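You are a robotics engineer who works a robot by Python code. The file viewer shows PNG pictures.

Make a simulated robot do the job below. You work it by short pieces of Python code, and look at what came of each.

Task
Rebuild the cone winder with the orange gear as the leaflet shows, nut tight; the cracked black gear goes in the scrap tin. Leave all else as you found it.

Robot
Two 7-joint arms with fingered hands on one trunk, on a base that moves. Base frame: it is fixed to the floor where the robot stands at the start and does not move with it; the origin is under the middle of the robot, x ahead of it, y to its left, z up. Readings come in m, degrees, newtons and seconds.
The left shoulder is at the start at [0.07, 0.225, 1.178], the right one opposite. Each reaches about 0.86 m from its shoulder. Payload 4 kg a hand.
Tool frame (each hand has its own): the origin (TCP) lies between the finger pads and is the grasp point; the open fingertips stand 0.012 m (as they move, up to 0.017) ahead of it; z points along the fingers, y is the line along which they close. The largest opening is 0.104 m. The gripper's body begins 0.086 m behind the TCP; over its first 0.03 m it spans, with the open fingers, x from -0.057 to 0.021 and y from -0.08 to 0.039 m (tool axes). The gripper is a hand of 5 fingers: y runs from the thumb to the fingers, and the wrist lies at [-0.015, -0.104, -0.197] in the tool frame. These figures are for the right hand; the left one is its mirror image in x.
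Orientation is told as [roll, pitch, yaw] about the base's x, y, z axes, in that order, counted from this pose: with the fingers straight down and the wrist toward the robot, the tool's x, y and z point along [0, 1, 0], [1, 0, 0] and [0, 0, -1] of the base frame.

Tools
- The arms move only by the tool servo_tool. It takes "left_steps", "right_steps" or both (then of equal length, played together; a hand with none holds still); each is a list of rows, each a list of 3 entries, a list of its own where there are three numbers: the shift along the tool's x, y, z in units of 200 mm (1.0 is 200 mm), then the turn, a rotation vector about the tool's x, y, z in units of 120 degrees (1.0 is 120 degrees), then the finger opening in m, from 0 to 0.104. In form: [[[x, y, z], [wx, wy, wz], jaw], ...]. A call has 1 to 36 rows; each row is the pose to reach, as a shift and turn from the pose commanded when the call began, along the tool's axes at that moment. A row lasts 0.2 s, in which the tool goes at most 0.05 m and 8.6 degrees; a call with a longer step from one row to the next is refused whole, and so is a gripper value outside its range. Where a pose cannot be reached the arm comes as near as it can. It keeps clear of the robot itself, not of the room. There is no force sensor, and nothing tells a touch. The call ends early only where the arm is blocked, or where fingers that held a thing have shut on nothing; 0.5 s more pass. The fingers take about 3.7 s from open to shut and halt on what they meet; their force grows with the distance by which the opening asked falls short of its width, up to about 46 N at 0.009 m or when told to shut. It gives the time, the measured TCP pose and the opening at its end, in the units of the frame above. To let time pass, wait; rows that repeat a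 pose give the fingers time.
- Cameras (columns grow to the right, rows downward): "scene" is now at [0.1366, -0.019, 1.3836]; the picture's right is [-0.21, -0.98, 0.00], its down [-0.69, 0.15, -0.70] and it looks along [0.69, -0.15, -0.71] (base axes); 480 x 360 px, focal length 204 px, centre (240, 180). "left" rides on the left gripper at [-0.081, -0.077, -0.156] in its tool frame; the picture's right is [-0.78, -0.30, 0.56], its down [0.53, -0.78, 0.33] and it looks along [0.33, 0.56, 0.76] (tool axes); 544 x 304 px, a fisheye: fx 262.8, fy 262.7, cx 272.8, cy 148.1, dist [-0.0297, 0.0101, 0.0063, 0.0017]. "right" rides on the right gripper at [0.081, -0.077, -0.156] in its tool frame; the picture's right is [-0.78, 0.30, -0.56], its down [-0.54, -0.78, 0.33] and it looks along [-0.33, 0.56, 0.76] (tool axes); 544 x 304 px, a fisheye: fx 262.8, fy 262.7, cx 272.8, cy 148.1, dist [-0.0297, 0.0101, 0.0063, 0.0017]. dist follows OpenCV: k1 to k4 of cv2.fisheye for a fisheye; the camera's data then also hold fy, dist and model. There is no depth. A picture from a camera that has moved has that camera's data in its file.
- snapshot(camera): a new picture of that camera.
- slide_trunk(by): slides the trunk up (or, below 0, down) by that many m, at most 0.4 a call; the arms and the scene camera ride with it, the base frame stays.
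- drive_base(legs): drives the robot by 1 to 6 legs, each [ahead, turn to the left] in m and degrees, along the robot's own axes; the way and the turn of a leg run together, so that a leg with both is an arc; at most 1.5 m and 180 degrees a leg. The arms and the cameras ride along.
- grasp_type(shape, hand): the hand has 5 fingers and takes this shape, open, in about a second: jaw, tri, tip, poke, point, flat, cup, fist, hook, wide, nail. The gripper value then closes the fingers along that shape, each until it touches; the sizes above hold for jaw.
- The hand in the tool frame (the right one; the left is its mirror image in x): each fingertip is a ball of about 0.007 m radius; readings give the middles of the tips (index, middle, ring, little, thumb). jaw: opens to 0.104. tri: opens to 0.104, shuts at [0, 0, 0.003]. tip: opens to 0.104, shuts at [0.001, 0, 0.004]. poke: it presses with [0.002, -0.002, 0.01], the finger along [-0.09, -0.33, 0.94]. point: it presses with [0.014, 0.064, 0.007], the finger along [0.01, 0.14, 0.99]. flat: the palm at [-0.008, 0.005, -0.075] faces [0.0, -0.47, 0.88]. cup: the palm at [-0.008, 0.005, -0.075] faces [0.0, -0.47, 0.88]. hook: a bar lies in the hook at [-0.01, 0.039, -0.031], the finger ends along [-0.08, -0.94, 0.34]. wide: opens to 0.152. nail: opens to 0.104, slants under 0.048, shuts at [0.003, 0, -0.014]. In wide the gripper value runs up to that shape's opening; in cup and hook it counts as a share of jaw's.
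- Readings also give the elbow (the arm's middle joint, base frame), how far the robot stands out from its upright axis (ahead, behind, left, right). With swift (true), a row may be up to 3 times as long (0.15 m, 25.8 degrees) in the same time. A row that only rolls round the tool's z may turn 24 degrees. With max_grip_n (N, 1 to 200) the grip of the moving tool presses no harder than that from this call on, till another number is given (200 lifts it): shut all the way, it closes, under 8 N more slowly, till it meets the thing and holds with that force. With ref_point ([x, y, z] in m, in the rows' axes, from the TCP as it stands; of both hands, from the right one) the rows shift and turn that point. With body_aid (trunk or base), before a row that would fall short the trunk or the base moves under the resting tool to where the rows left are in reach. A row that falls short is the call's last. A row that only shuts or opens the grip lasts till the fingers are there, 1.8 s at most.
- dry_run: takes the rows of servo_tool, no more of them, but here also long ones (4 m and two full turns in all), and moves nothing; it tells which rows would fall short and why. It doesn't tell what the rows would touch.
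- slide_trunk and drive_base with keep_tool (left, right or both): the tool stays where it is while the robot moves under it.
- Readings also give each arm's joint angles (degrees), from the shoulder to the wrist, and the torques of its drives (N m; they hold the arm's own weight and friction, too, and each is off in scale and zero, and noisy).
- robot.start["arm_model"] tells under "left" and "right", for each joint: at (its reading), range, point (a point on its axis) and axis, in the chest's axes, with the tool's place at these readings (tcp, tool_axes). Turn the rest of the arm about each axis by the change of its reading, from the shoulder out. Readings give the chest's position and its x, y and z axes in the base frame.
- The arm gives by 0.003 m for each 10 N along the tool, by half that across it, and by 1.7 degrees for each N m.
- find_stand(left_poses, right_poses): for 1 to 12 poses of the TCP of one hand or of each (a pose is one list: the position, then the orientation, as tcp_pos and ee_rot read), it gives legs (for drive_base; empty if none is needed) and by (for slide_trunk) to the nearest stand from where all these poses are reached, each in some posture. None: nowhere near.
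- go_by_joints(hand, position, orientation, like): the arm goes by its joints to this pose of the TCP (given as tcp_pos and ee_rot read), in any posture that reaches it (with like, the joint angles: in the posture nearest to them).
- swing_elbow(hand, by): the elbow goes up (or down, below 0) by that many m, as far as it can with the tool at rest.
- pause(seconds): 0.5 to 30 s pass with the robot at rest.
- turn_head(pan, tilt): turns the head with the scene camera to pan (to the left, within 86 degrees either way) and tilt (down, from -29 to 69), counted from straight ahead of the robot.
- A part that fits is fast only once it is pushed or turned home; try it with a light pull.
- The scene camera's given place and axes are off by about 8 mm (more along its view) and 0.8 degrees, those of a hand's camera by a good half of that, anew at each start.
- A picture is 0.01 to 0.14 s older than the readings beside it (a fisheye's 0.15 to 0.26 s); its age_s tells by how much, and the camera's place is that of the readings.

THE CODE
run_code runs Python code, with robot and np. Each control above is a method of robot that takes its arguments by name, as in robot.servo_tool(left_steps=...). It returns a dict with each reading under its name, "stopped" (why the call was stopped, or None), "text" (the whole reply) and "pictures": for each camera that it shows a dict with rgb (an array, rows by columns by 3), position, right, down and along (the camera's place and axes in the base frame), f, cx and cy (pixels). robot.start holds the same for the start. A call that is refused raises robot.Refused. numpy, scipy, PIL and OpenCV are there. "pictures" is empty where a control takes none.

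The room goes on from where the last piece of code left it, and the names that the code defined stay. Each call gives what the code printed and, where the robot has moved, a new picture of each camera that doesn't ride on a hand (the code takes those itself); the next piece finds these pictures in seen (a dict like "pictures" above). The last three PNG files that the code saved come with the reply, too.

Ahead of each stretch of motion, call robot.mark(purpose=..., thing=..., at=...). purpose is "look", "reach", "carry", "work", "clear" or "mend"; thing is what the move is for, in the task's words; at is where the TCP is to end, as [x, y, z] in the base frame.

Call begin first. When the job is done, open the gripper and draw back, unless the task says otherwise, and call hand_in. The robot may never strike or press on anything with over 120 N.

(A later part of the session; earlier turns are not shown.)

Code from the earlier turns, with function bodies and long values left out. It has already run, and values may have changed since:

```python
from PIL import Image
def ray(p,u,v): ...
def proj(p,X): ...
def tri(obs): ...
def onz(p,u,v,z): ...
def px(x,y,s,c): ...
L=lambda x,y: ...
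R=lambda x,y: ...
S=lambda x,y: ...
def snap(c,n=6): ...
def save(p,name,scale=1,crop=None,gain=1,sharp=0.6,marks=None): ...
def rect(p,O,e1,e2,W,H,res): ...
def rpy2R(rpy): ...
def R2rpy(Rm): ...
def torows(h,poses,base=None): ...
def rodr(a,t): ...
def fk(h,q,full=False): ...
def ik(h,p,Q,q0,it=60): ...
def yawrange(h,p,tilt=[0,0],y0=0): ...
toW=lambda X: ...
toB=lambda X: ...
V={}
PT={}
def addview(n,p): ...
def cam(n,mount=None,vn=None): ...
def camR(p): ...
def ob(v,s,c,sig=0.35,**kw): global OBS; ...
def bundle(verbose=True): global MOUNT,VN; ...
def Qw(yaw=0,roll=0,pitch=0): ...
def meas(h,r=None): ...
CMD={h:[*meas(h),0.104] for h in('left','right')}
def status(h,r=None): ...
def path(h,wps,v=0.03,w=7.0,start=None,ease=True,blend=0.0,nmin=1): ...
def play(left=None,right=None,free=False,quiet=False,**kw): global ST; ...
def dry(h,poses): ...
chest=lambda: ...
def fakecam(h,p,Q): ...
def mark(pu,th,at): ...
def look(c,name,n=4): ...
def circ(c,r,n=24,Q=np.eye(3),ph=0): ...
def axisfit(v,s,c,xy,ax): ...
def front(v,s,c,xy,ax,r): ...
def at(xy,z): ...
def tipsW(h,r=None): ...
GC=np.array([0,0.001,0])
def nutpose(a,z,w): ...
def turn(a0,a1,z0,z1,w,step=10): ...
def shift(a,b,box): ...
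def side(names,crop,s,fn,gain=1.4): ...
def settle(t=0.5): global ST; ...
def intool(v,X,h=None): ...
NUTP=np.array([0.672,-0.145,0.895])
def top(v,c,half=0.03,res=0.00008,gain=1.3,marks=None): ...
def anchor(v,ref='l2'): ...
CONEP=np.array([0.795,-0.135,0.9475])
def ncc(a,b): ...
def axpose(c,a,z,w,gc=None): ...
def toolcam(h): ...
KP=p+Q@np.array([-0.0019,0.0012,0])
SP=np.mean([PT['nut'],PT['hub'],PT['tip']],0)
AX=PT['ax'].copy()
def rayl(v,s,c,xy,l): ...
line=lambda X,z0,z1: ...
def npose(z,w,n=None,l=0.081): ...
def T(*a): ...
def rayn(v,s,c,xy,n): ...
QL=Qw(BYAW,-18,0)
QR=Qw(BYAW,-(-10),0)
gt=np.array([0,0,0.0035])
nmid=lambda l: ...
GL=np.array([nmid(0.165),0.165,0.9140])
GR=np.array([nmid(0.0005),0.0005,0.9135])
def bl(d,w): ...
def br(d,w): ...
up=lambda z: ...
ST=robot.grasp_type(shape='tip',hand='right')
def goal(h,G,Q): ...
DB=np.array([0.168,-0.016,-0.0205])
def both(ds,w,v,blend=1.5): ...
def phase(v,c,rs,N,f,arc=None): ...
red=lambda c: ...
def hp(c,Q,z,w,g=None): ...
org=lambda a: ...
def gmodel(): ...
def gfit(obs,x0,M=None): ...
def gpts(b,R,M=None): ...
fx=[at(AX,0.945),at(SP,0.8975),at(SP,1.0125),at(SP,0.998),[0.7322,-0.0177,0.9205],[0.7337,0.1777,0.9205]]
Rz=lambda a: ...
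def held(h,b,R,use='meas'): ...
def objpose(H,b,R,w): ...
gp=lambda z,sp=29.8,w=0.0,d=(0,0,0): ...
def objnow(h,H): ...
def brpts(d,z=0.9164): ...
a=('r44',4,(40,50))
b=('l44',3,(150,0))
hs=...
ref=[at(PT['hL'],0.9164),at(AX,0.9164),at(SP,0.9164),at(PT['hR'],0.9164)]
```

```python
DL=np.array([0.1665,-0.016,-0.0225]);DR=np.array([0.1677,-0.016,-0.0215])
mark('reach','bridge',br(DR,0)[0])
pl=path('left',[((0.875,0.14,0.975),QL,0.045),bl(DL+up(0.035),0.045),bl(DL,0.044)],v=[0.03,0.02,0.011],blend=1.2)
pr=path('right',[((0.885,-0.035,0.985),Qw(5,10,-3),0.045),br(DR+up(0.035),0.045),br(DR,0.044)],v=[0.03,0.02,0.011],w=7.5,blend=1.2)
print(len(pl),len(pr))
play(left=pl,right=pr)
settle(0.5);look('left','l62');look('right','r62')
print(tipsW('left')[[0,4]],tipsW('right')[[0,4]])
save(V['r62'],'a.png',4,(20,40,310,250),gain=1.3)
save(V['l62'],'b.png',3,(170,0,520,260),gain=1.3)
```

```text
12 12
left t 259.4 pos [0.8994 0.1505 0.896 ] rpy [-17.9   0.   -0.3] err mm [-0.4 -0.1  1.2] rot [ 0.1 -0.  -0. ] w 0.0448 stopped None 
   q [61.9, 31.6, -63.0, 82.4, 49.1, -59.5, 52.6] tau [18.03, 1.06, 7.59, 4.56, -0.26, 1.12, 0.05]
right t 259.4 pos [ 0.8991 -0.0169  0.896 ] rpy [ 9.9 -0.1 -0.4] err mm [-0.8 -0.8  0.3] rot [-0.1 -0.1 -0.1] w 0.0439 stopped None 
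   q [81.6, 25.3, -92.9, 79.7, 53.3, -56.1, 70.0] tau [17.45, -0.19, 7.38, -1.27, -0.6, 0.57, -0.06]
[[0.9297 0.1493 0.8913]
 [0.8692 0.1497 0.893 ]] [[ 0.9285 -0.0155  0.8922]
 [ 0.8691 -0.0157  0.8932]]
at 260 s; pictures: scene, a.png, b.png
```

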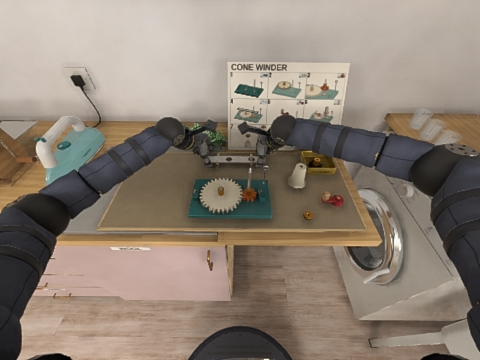

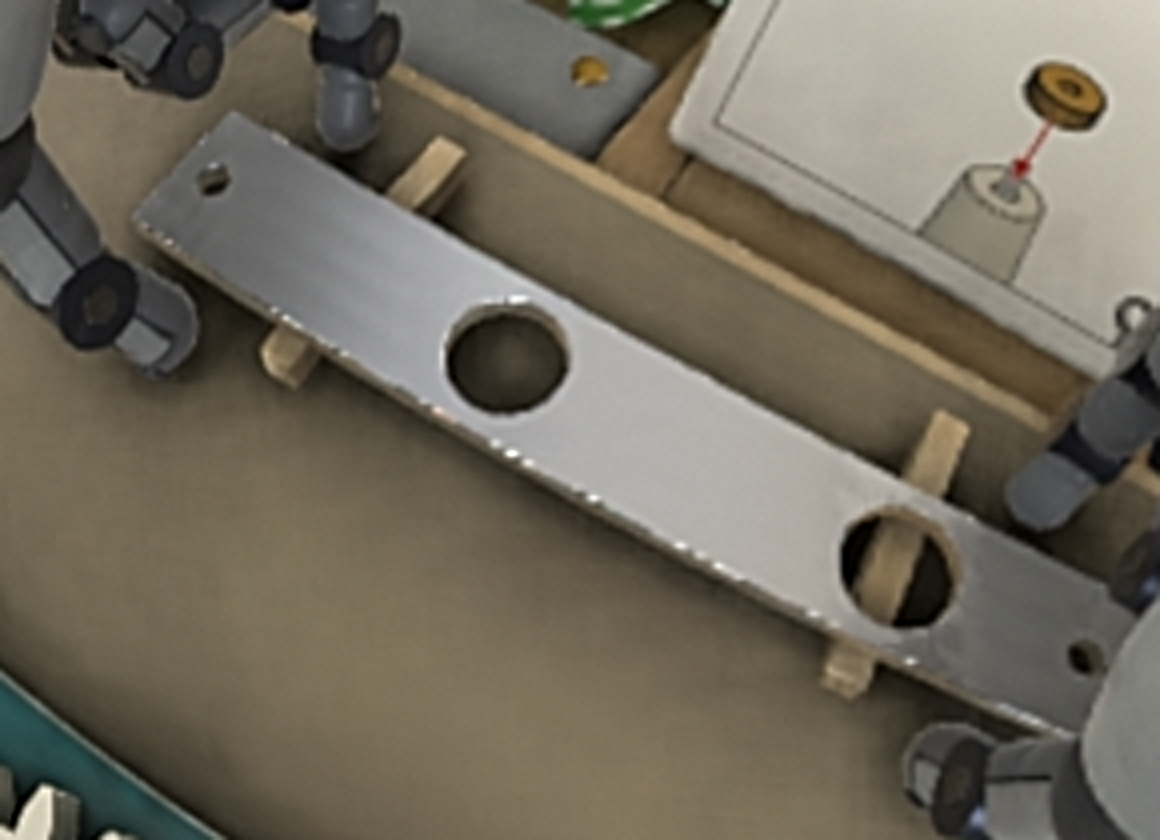

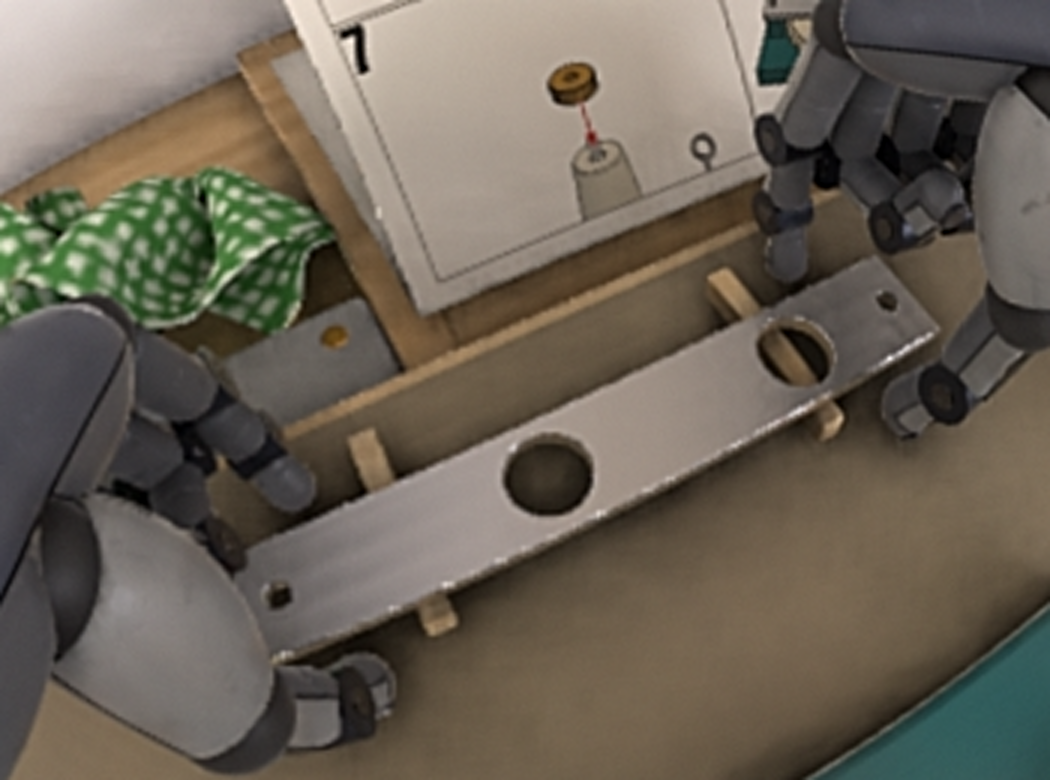

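```python
play(left=[bl(DL,0.0)],right=[br(DR,0.0)],max_grip_n=16)
mark('carry','bridge',br(up(0.0),0)[0])
def both2(ds,w,v,blend=1.5):
    """ds: list of (dl,dr)"""
    a=path('left',[bl(d[0],w) for d in ds],v=v,blend=blend);o0=CMD['right'][0]-CMD['left'][0];o1=br(ds[-1][1],w)[0]-bl(ds[-1][0],w)[0]
    return dict(left=a,right=[(p+o0+(o1-o0)*(i+1)/len(a),QR,g) for i,(p,Q,g) in enumerate(a)])
play(**both2([(DL+up(0.02),DR+up(0.02))],0.0,0.007))
look('left','l63',2);look('right','r63',2)
print(ST['left_fingertips'],ST['right_fingertips'])
save(V['r63'],'a.png',4,(20,40,310,250),gain=1.3)
save(V['l63'],'b.png',3,(170,0,520,260),gain=1.3)
```

```text
left t 261.6 pos [0.8994 0.1502 0.8958] rpy [-17.9   0.1  -0.3] err mm [-0.4 -0.4  1. ] rot [ 0.1  0.1 -0. ] w 0.0271 stopped None 
   q [61.9, 31.5, -63.0, 82.4, 49.0, -59.6, 52.7] tau [18.19, 0.54, 7.66, 4.94, -0.3, 1.15, 0.06]
right t 261.6 pos [ 0.8991 -0.0168  0.8959] rpy [ 9.9 -0.2 -0.5] err mm [-0.7 -0.7  0.2] rot [-0.1 -0.2 -0.2] w 0.0257 stopped None 
   q [81.6, 25.3, -92.9, 79.8, 53.2, -56.1, 70.1] tau [18.26, -0.68, 7.47, -1.3, -0.65, 0.53, -0.01]
left t 262.7 pos [0.9006 0.1517 0.9156] rpy [-17.9   0.   -0.3] err mm [0.8 1.2 0.8] rot [ 0.1 -0.  -0. ] w 0.0267 stopped None 
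   q [63.4, 31.8, -62.2, 83.4, 50.1, -61.8, 52.6] tau [18.88, 0.02, 7.9, 4.68, -0.28, 1.15, 0.07]
right t 262.7 pos [ 0.9    -0.0159  0.916 ] rpy [ 9.9 -0.1 -0.5] err mm [0.1 0.2 0.3] rot [-0.1 -0.1 -0.2] w 0.0258 stopped None 
   q [83.1, 25.6, -91.8, 80.7, 54.8, -58.0, 69.2] tau [18.51, 0.36, 7.89, -1.18, -0.46, 0.59, -0.1]
[[0.0002, 0.0195, 0.0041], [0.0088, -0.002, -0.0591], [0.0249, -0.0037, -0.0655], [0.0363, -0.0051, -0.0711], [-0.0005, -0.0224, 0.0028]] [[0.001, 0.0195, 0.0037], [-0.0082, -0.002, -0.0581], [-0.0242, -0.0049, -0.0651], [-0.0376, -0.0061, -0.0698], [0.0002, -0.0212, 0.003]]
at 263 s; pictures: scene, a.png, b.png
```

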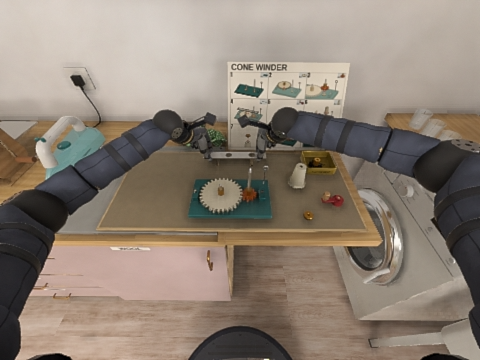

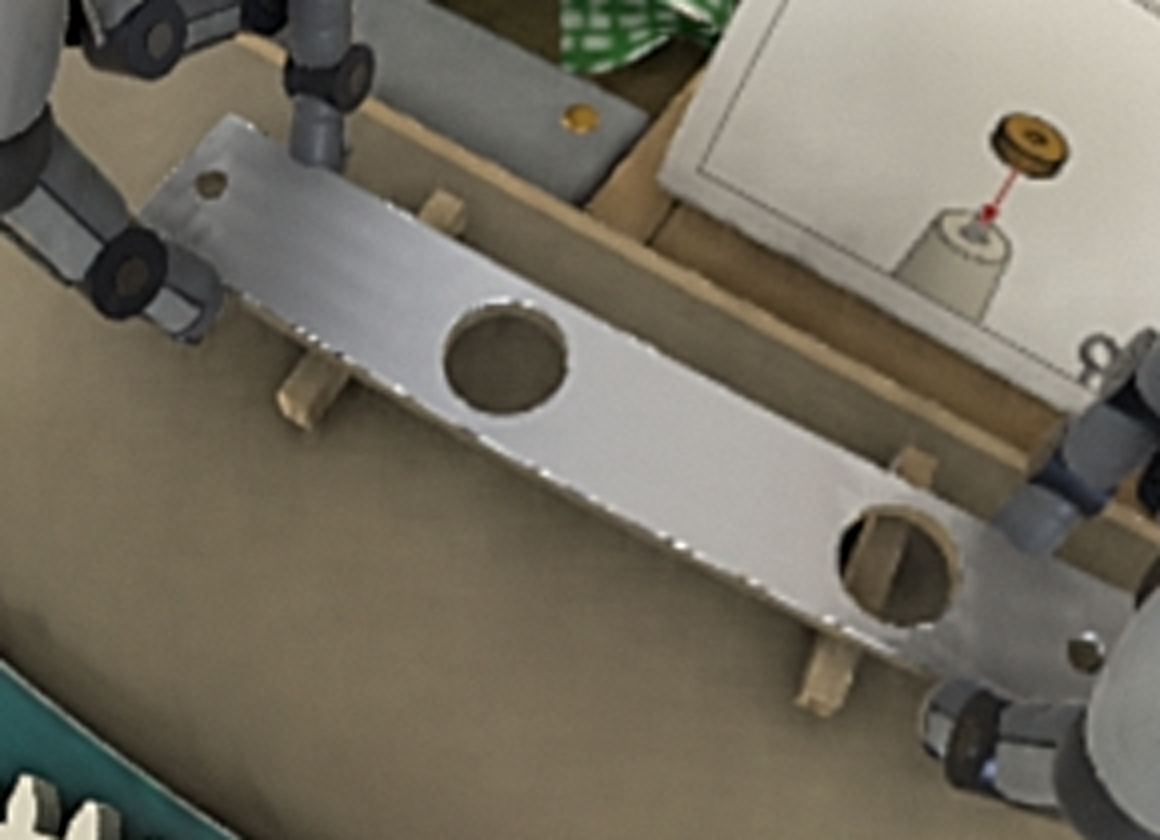

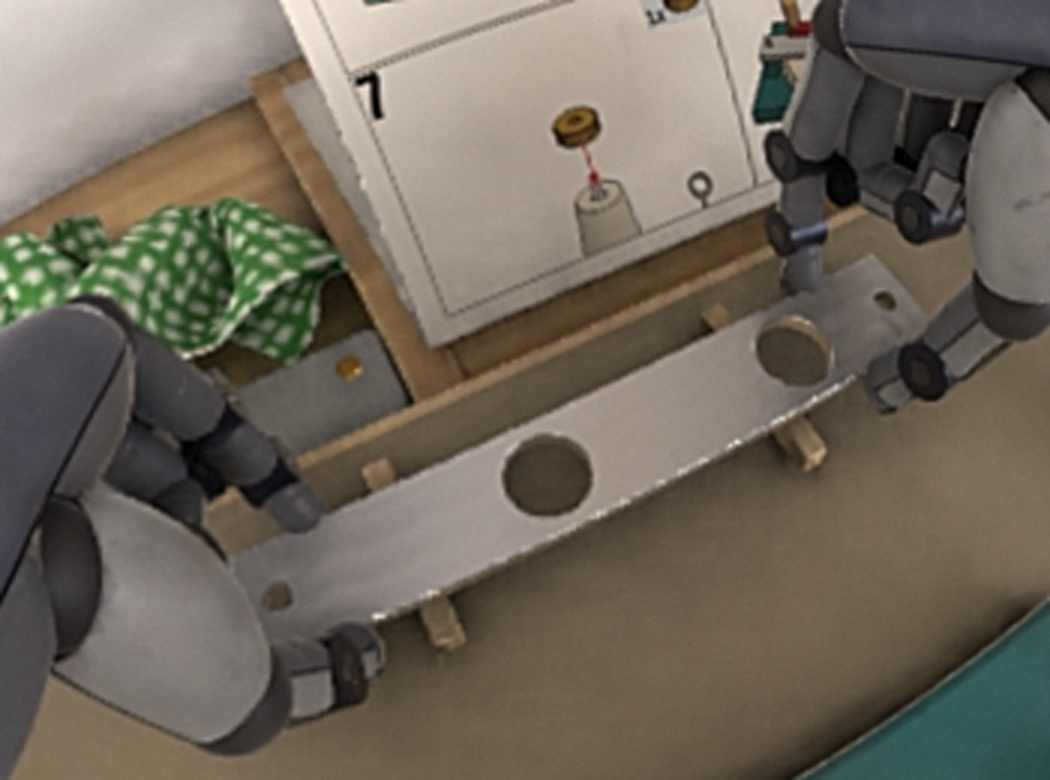

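```python
dd=lambda *a:(np.array(a)+[0,0,-0.001],np.array(a))
play(**both2([dd(0.145,-0.014,0.08),dd(0.075,-0.006,0.12),dd(0.012,0,0.119),dd(0,0,0.113)],0.0,[0.022,0.025,0.02,0.008]))
settle(0.5);look('left','l64');look('right','r64')
print(ST['left_fingertips'],ST['right_fingertips'])
save(V['r64'],'a.png',4,(20,40,310,250),gain=1.3,marks=proj(cam('r64'),np.r_[brpts(up(0.111)),fx]))
save(V['l64'],'b.png',4,(220,60,520,270),gain=1.3,marks=proj(cam('l64'),np.r_[brpts(up(0.111)),fx]))
```

```text
left t 265.8 pos [0.733  0.1662 1.0304] rpy [-17.9   0.   -0.2] err mm [-0.3 -0.4  1.1] rot [ 0.1 -0.   0.1] w 0.0263 stopped None 
   q [67.9, 49.4, -56.5, 124.8, 57.8, -82.7, 72.7] tau [13.25, 0.41, 7.37, 2.91, -0.69, 1.13, 0.16]
right t 265.8 pos [ 0.7319 -0.0015  1.0295] rpy [ 9.9 -0.2 -0.5] err mm [-0.3 -1.4 -0.7] rot [-0.1 -0.2 -0.2] w 0.0264 stopped None 
   q [95.2, 35.1, -87.3, 119.8, 59.8, -81.5, 90.5] tau [14.53, -0.97, 7.69, -2.38, -0.73, 0.54, 0.03]
[[0.0005, 0.0204, 0.0035], [0.0088, -0.002, -0.0591], [0.0249, -0.0037, -0.0655], [0.0363, -0.0051, -0.0711], [0.001, -0.0207, 0.0037]] [[0.001, 0.0195, 0.0037], [-0.0082, -0.002, -0.0581], [-0.0245, -0.0035, -0.0659], [-0.0376, -0.0061, -0.0698], [0.0002, -0.0209, 0.0019]]
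at 266 s; pictures: scene, a.png, b.png
```

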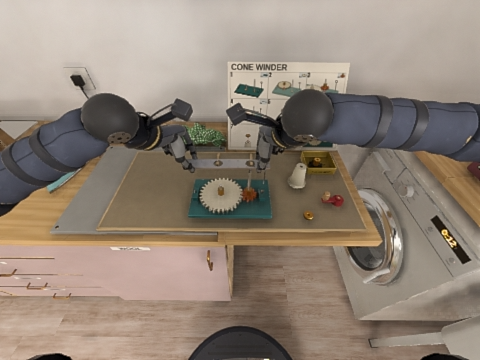

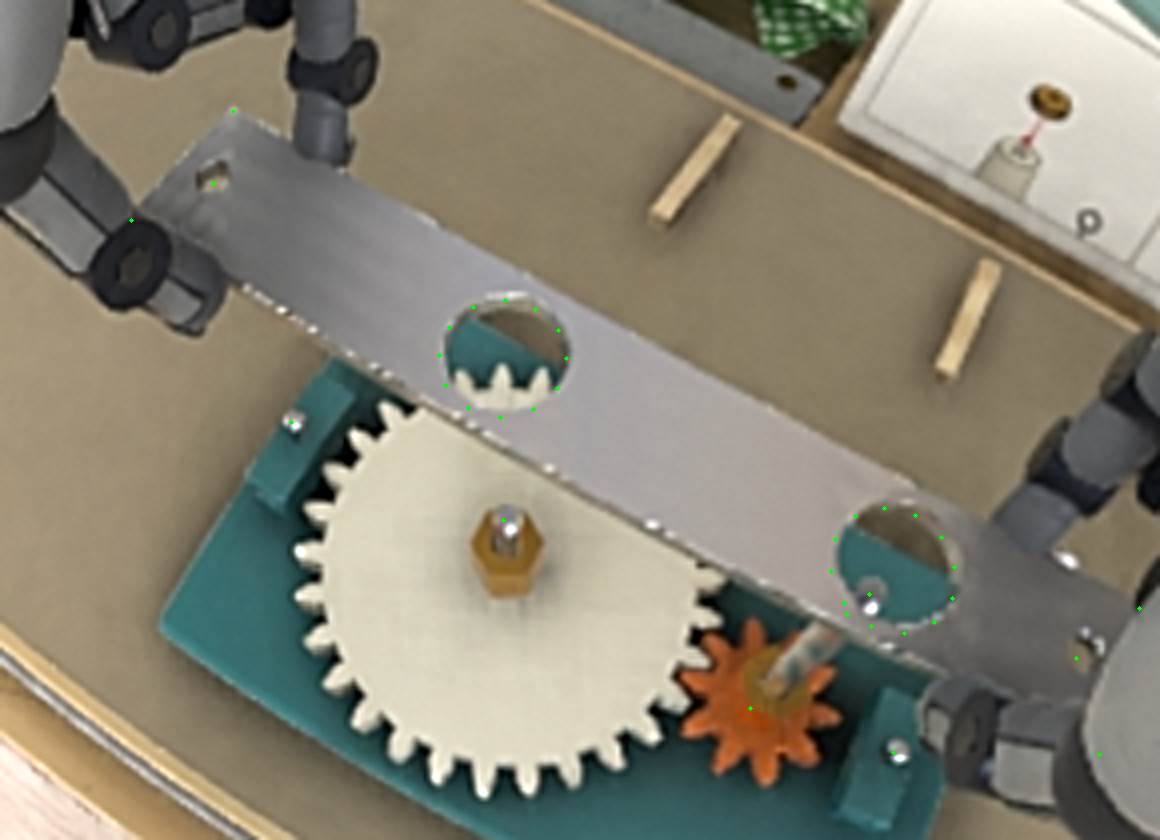

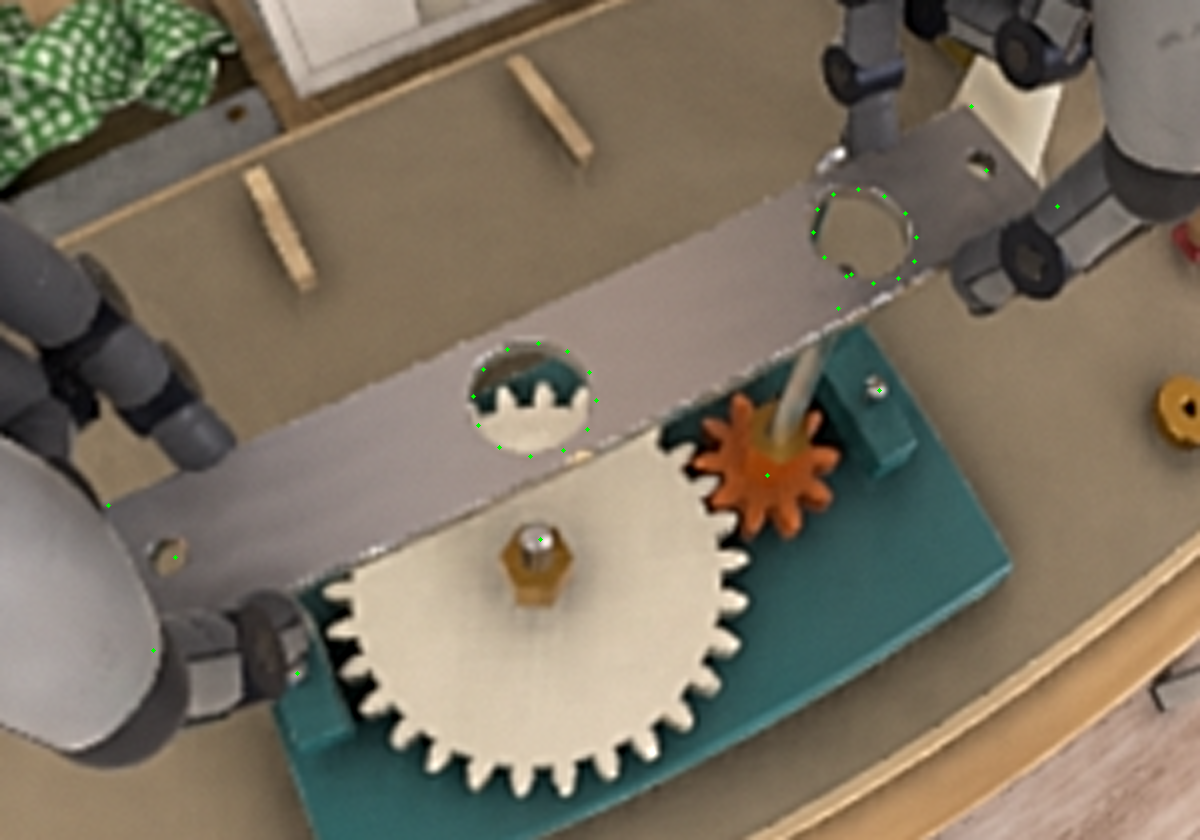

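```python
play(**both2([dd(0,0,0.022)],0.0,0.014))
settle(0.5);look('left','l65');look('right','r65')
save(V['r65'],'a.png',4,(20,40,310,250),gain=1.3,marks=proj(cam('r65'),np.r_[brpts(up(0.022)),fx]))
save(V['l65'],'b.png',4,(220,60,520,270),gain=1.3,marks=proj(cam('l65'),np.r_[brpts(up(0.022)),fx]))
```

```text
left t 268.3 pos [0.7334 0.1682 0.9395] rpy [-17.9   0.   -0.4] err mm [0.1 1.6 1.2] rot [ 0.1 -0.  -0.1] w 0.0263 stopped None 
   q [55.7, 50.8, -61.6, 123.9, 44.7, -72.2, 73.2] tau [13.35, 2.19, 7.68, 4.25, -0.57, 0.96, 0.16]
right t 268.3 pos [ 0.7334 -0.001   0.9384] rpy [ 9.9 -0.1 -0.2] err mm [ 1.2 -0.8 -0.8] rot [-0.1 -0.1  0.1] w 0.0259 stopped None 
   q [84.8, 34.9, -94.0, 119.4, 45.4, -76.0, 94.5] tau [14.36, 0.48, 7.7, -0.76, -0.85, 0.26, 0.11]
at 269 s; pictures: scene, a.png, b.png
```

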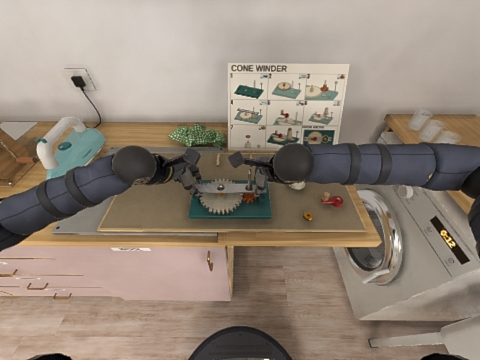

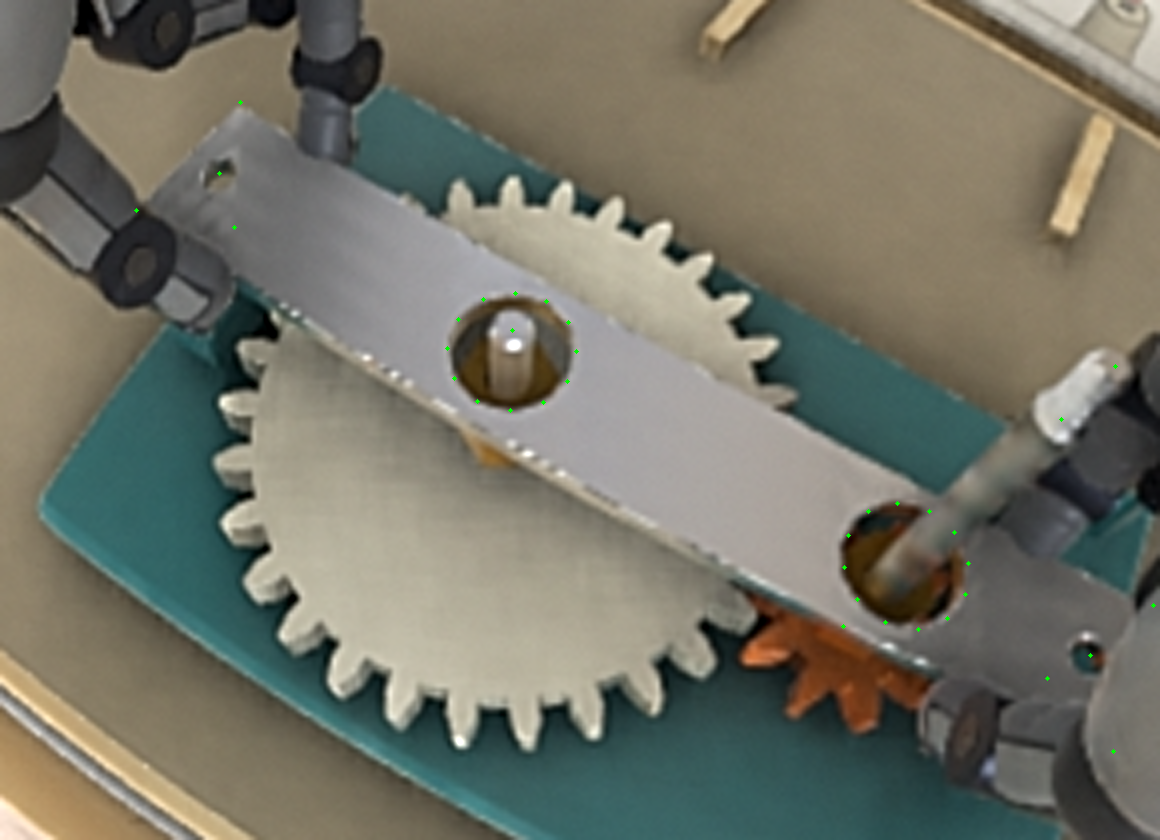

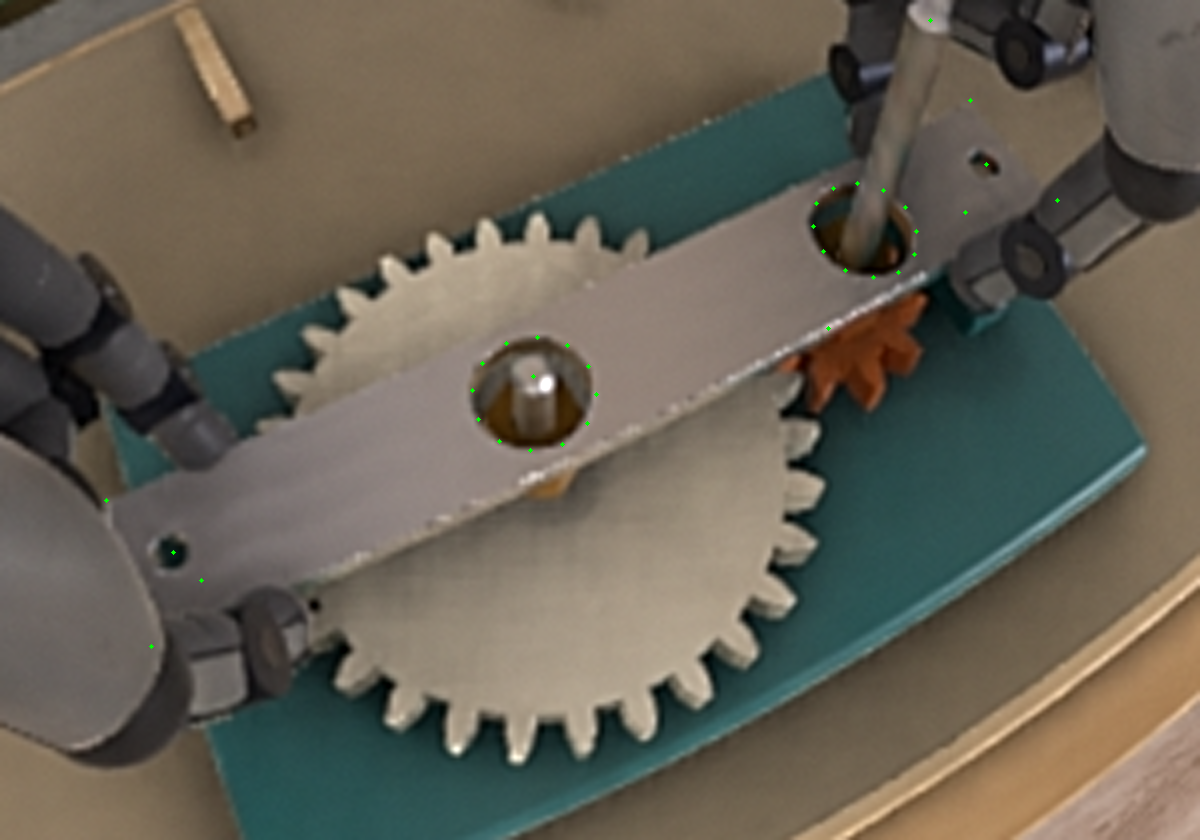

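```python
play(**both2([dd(0,-0.0005,0.016),dd(0,-0.0005,0.001)],0.0,0.004,blend=0.5))
settle(0.5);look('left','l66');look('right','r66')
save(V['r66'],'a.png',4,(20,40,310,250),gain=1.3,marks=proj(cam('r66'),np.r_[brpts(up(0.0)),fx]))
save(V['l66'],'b.png',4,(220,60,520,270),gain=1.3,marks=proj(cam('l66'),np.r_[brpts(up(0.0)),fx]))
save(V['r40'],'c.png',4,(20,40,310,250),gain=1.3,marks=proj(cam('r40'),np.r_[brpts(up(0.0)),fx]))
```

```text
left t 270.5 pos [0.7339 0.1658 0.919 ] rpy [-18.   -0.2  -0.4] err mm [ 0.6 -0.3  1.7] rot [-0.  -0.2 -0.1] w 0.027 stopped None 
   q [53.7, 50.7, -62.4, 123.2, 42.3, -70.2, 73.2] tau [11.15, 4.31, 6.63, 3.05, -0.74, 0.14, 0.01]
right t 270.5 pos [ 0.732  -0.0006  0.918 ] rpy [ 9.9 -0.1 -0.2] err mm [-0.1  0.  -0.2] rot [-0.1 -0.1  0.1] w 0.0259 stopped None 
   q [83.9, 34.7, -96.3, 118.8, 43.1, -74.3, 95.9] tau [14.16, 0.57, 7.01, -1.16, -0.95, 0.11, 0.0]
at 271 s; pictures: scene, a.png, b.png, c.png
```

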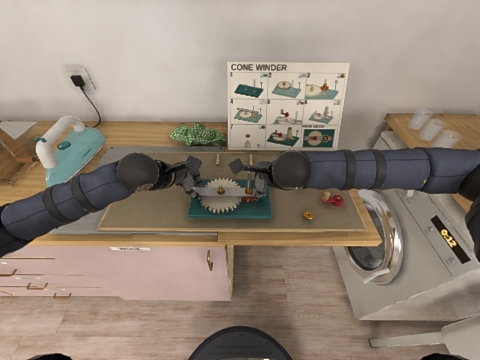

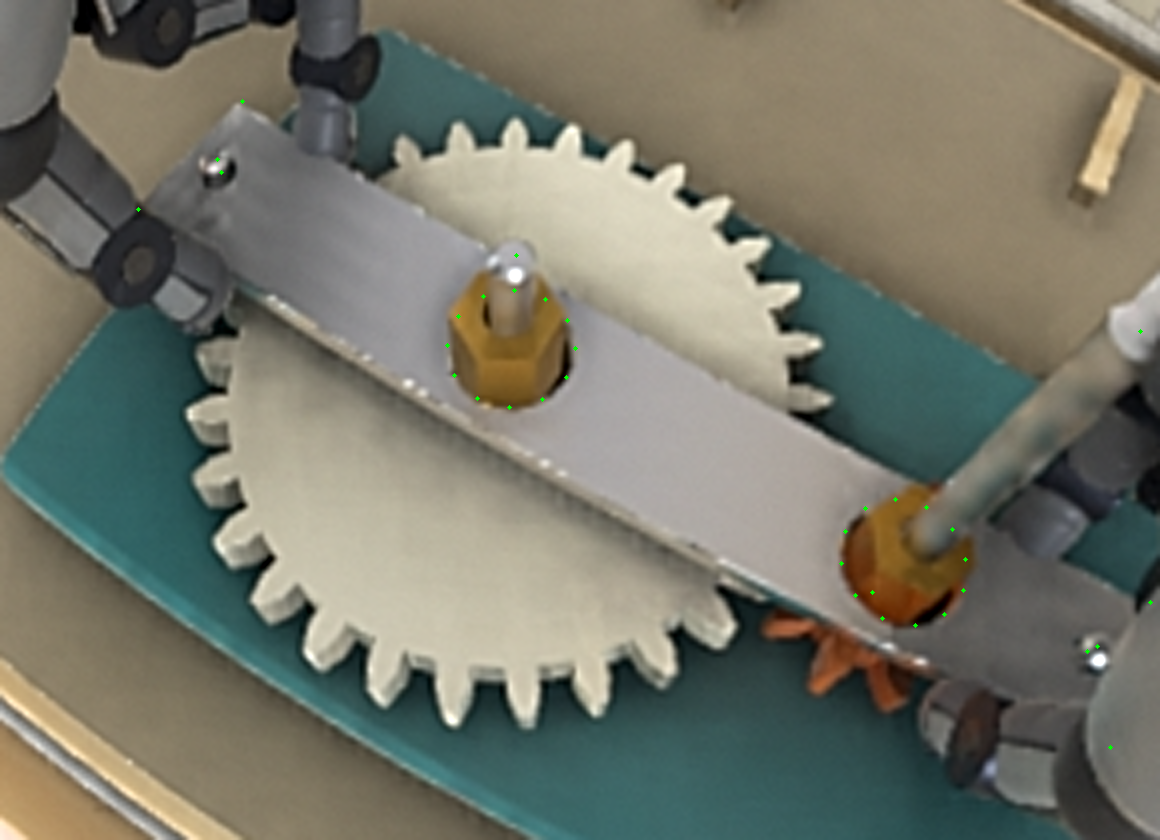

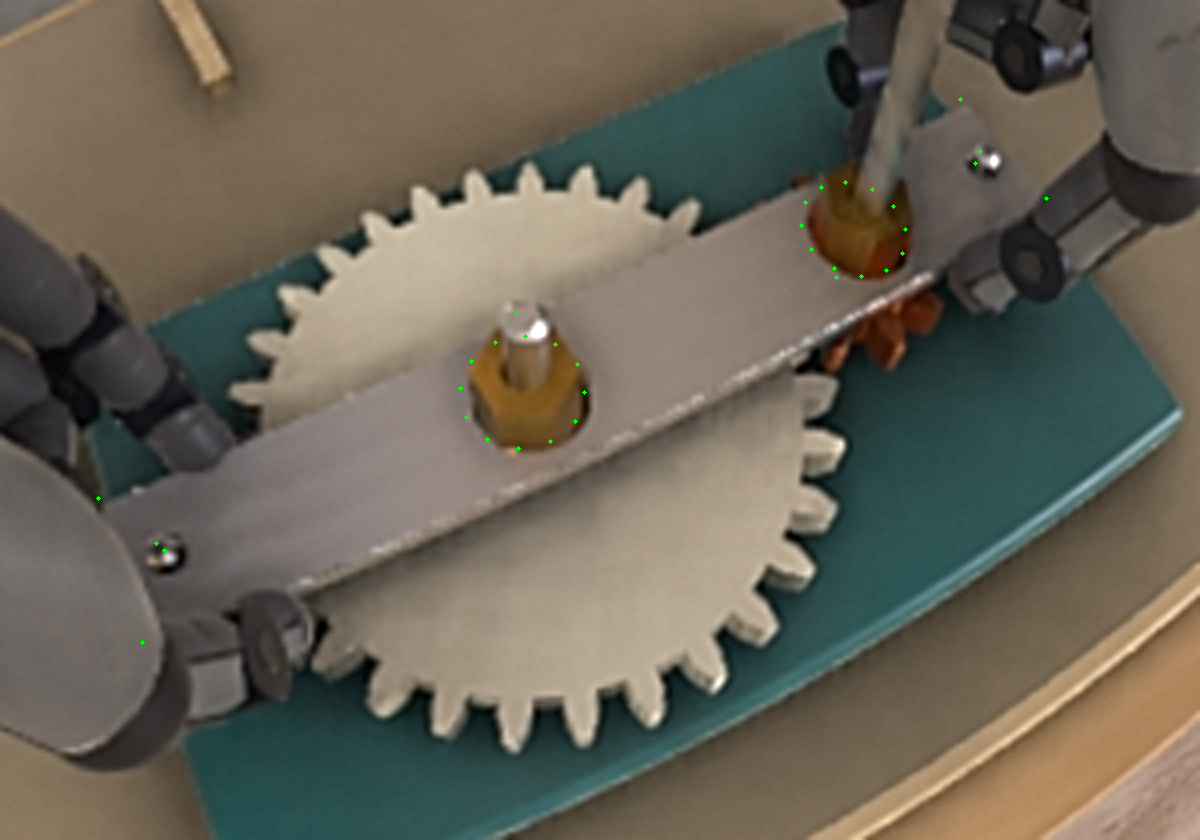

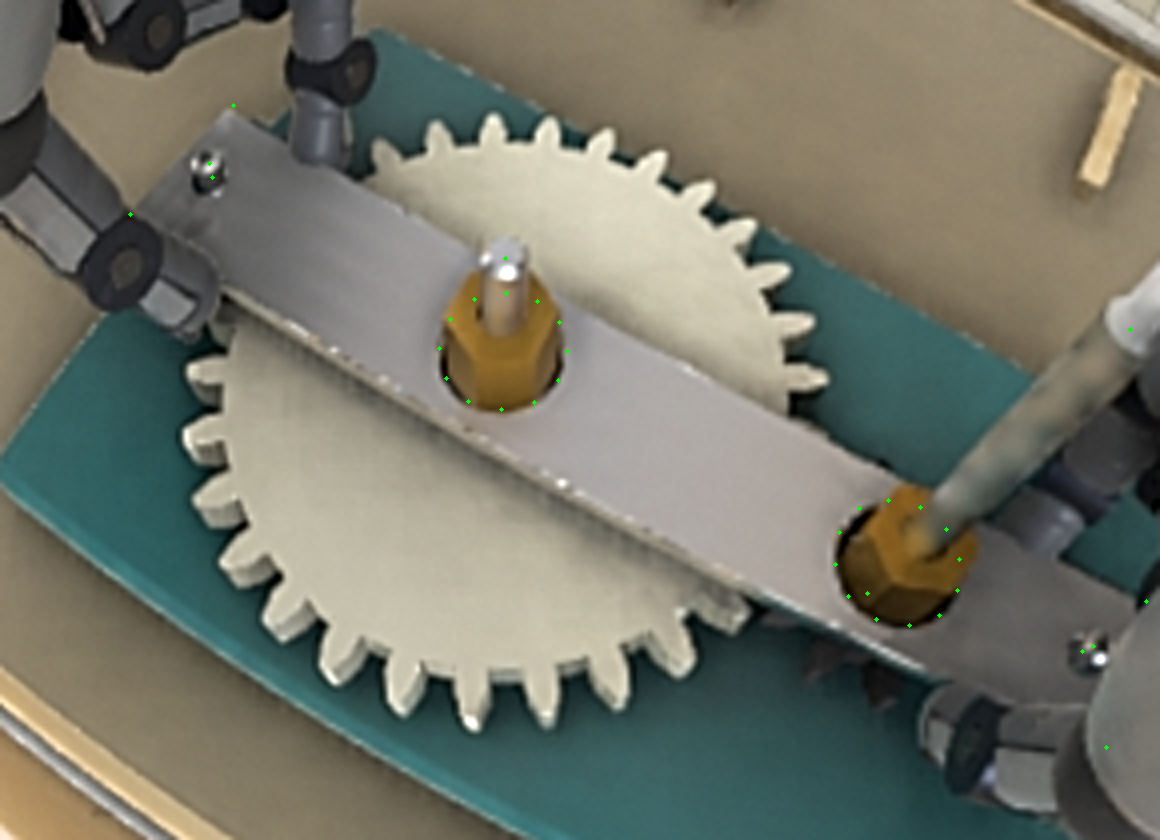

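```python
d0=dd(0,-0.0005,0.0015)
mark('clear','bridge',br(up(0.04),0)[0])
play(left=[bl(d0[0],0.044)],right=[br(d0[1],0.044)])
settle(0.5);look('left','l67');look('right','r67')
save(V['r67'],'a.png',4,(20,40,310,250),gain=1.3,marks=proj(cam('r67'),np.r_[brpts(up(0.0)),fx]))
Image.fromarray(np.concatenate([np.concatenate([top(v,at(c,0.929),0.02,0.00008,marks=circ(at(c,0.929),0.0104,6,ph=ph)) for c,ph in((AX,0),(SP,29))],1) for v in('r67','l67')],0)).save('b.png')
print(phase('r67',at(AX,0.9095),[0.059,0.061],30,red,(120,240)),phase('l67',at(AX,0.9095),[0.059,0.061],30,red,(120,240)),phase('r67',at(AX,0.9095),[0.059,0.061],30,red,(-48,48)))
for k in V:
    if 'st' in V[k] and k[0]=='r' and k[1:].isdigit() and int(k[1:])<36: print(k,V[k]['st']['clock'],meas('right',V[k]['st'])[0],R2rpy(meas('right',V[k]['st'])[1]).round(1),V[k]['st']['right_width'],'l'+k[1:] in V)
print(GC,KP,NUTP,CONEP)
```

```text
left t 272.5 pos [0.733  0.1668 0.9181] rpy [-18.    0.   -0.3] err mm [-0.3  0.7  0.3] rot [-0. -0.  0.] w 0.0449 stopped None 
   q [53.6, 50.7, -62.4, 123.2, 42.3, -70.4, 73.3] tau [12.65, 2.08, 7.17, 4.12, -0.59, 0.87, 0.08]
right t 272.5 pos [ 0.7322 -0.0005  0.9178] rpy [ 9.8 -0.2 -0.3] err mm [ 0.1  0.1 -0.9] rot [-0.2 -0.2 -0. ] w 0.0446 stopped None 
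   q [83.9, 34.7, -96.3, 118.8, 43.0, -74.3, 95.9] tau [14.11, -0.04, 7.0, -0.65, -0.76, 0.15, 0.01]
(8.3, 20.8) (7.5, 26.4) (6.7, 19.4)
r2 10.7 [ 0.7251 -0.0303  1.0884] [ -0.2   0.1 -19.9] 0.102 True
r3 13.2 [0.7329 0.0214 1.0335] [ -0.1   0.  -59.8] 0.0621 True
r4 17.9 [0.7306 0.0218 1.011 ] [ -0.1  -0.2 -60.1] 0.0195 True
r5 19.7 [0.731  0.0184 1.0083] [ -0.1   0.1 -20.5] 0.0179 True
r6 22.0 [0.7321 0.021  1.0115] [-0.2 -0.2 40. ] 0.0186 True
r7 24.2 [0.7351 0.022  1.0115] [ -0.4  -0.4 119.7] 0.0169 True
r8 28.4 [0.7308 0.0212 1.0119] [  0.3   0.  -60.1] 0.0464 True
r9 34.6 [0.7307 0.0221 1.0106] [  0.   -0.5 119.9] 0.0174 True
r10 44.5 [0.7321 0.02   1.013 ] [  0.1  -0.2 120. ] 0.0152 True
r12 54.5 [0.7329 0.0207 1.0136] [  0.    0.2 120. ] 0.0189 False
r13 87.2 [0.7322 0.0224 1.0139] [  0.1   0.  -60.2] 0.0432 True
r14 112.3 [0.7324 0.0203 1.0268] [  0.2  -0.2 120.1] 0.0171 True
r15 116.5 [ 0.6701 -0.1452  0.8954] [-0.2  0.2 19.9] 0.0176 True
r16 121.5 [0.7312 0.0216 1.0339] [-0.1  0.1  9.8] 0.0537 False
r17 124.8 [0.7328 0.0217 0.9853] [-0.2  0.   9.8] 0.025 True
r18 127.1 [0.7313 0.0216 1.007 ] [-0.1  0.   9.8] 0.0239 True
r19 129.5 [0.7311 0.0214 1.0862] [-0.1  0.1  9.8] 0.0232 True
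r20 133.3 [ 0.795  -0.1339  0.9471] [-0.1  0.1  9.8] 0.0232 True
r21 133.8 [ 0.7947 -0.1357  0.9472] [-0.1 -0.1  9.8] 0.0232 False
r22 139.9 [0.7312 0.1042 0.9749] [  0.1   0.  -48. ] 0.0499 True
r23 143.3 [0.7322 0.1035 0.9337] [  0.1   0.  -48. ] 0.0228 True
r24 145.9 [0.7313 0.1026 0.9838] [  0.1   0.  -48. ] 0.0221 True
r25 150.5 [ 0.7189 -0.2418  0.9628] [-0.1  0.  10. ] 0.0221 True
r26 153.1 [ 0.7203 -0.2427  0.902 ] [-0.2  0.   9.9] 0.0213 True
r27 154.1 [ 0.7199 -0.243   0.8963] [-0.2 -0.1 10. ] 0.0207 False
r28 155.8 [ 0.72   -0.2431  0.8963] [-0.1  0.  10. ] 0.0503 False
r29 161.1 [ 0.8145 -0.1394  1.0155] [  8.1 -21.   35. ] 0.0503 True
r30 162.6 [ 0.8144 -0.1394  1.0158] [  8. -21.  35.] 0.0503 False
r31 164.2 [ 0.8141 -0.1393  1.0153] [  8.  -21.1  35. ] 0.0503 True
r32 166.1 [ 0.8152 -0.1402  1.015 ] [  8. -21.  35.] 0.0503 True
r33 168.1 [ 0.8151 -0.1402  1.0149] [  8. -21.  35.] 0.0503 True
r34 170.4 [ 0.8151 -0.1404  1.0148] [  8.1 -21.   35. ] 0.0503 True
r35 175.7 [ 0.8151 -0.1403  1.0149] [  8. -21.  35.] 0.0503 True
[0.    0.001 0.   ] [ 0.7207 -0.244   0.8955] [ 0.672 -0.145  0.895] [ 0.795 -0.135  0.945]
at 273 s; pictures: scene, a.png, b.png
```

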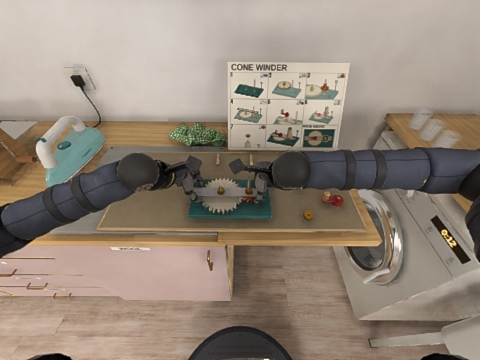

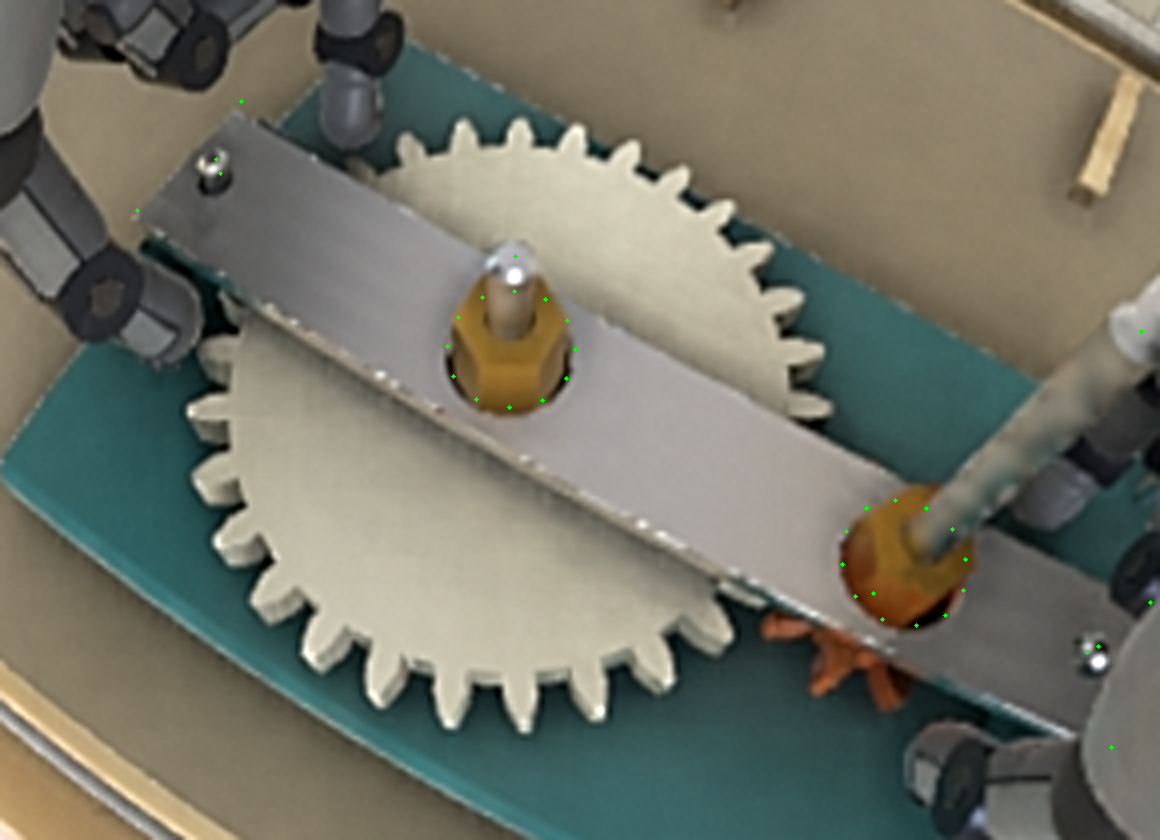

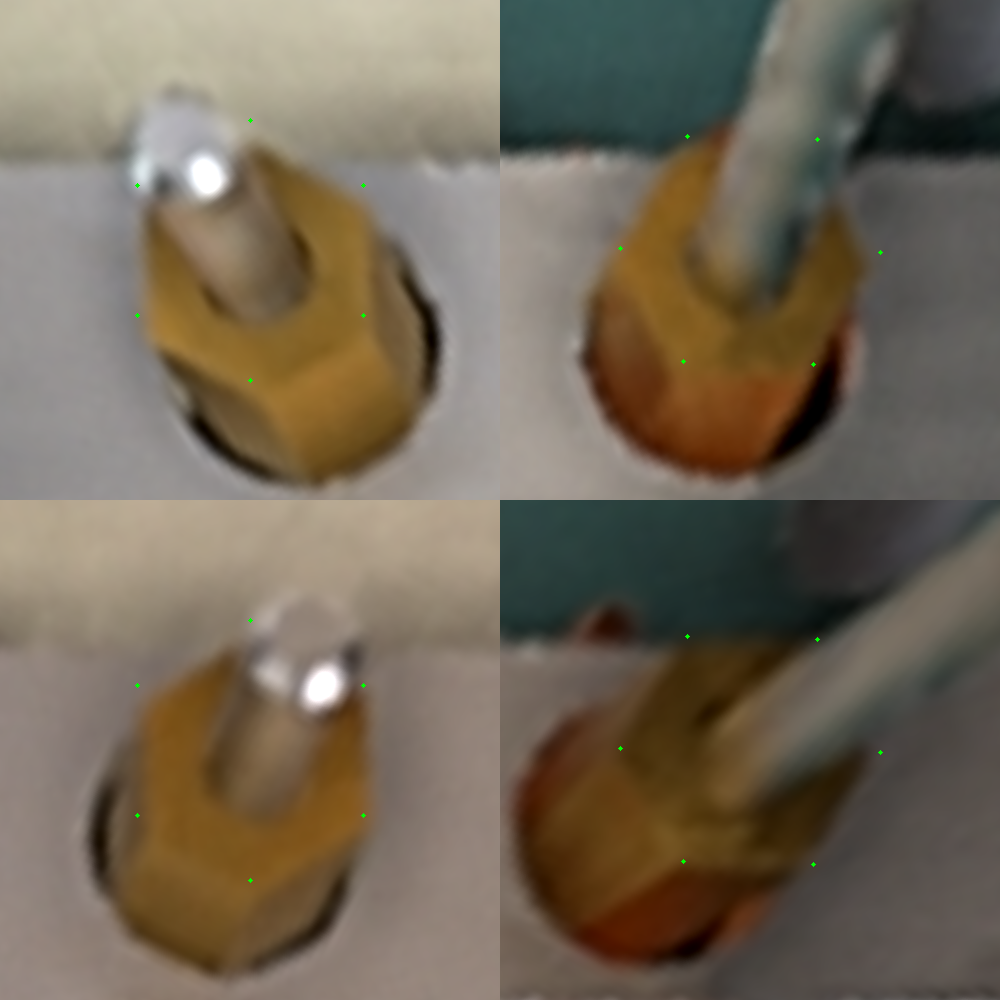

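```python
side(['r23','r24'],(190,110,350,260),4,'a.png',1.3)
side(['r27','r28'],(190,110,350,260),4,'b.png',1.3)
save(np.concatenate([V['l23']['rgb'],V['l24']['rgb']],0),'c.png',2,gain=1.3)
for k in('l23','l17','l4'): print(k,meas('left',V[k]['st'])[0],R2rpy(meas('left',V[k]['st'])[1]),cam(k)['position'])
```

```text
l23 [0.8309 0.32   1.009 ] [ -5.2 -29.  -42. ] [0.6721 0.3741 1.1167]
l17 [0.8309 0.2196 1.0201] [ -5.  -26.9 -39.7] [0.6729 0.2627 1.1326]
l4 [0.8308 0.2196 1.0198] [ -5.  -26.9 -39.7] [0.6733 0.2645 1.1328]
at 273 s; pictures: a.png, b.png, c.png
```

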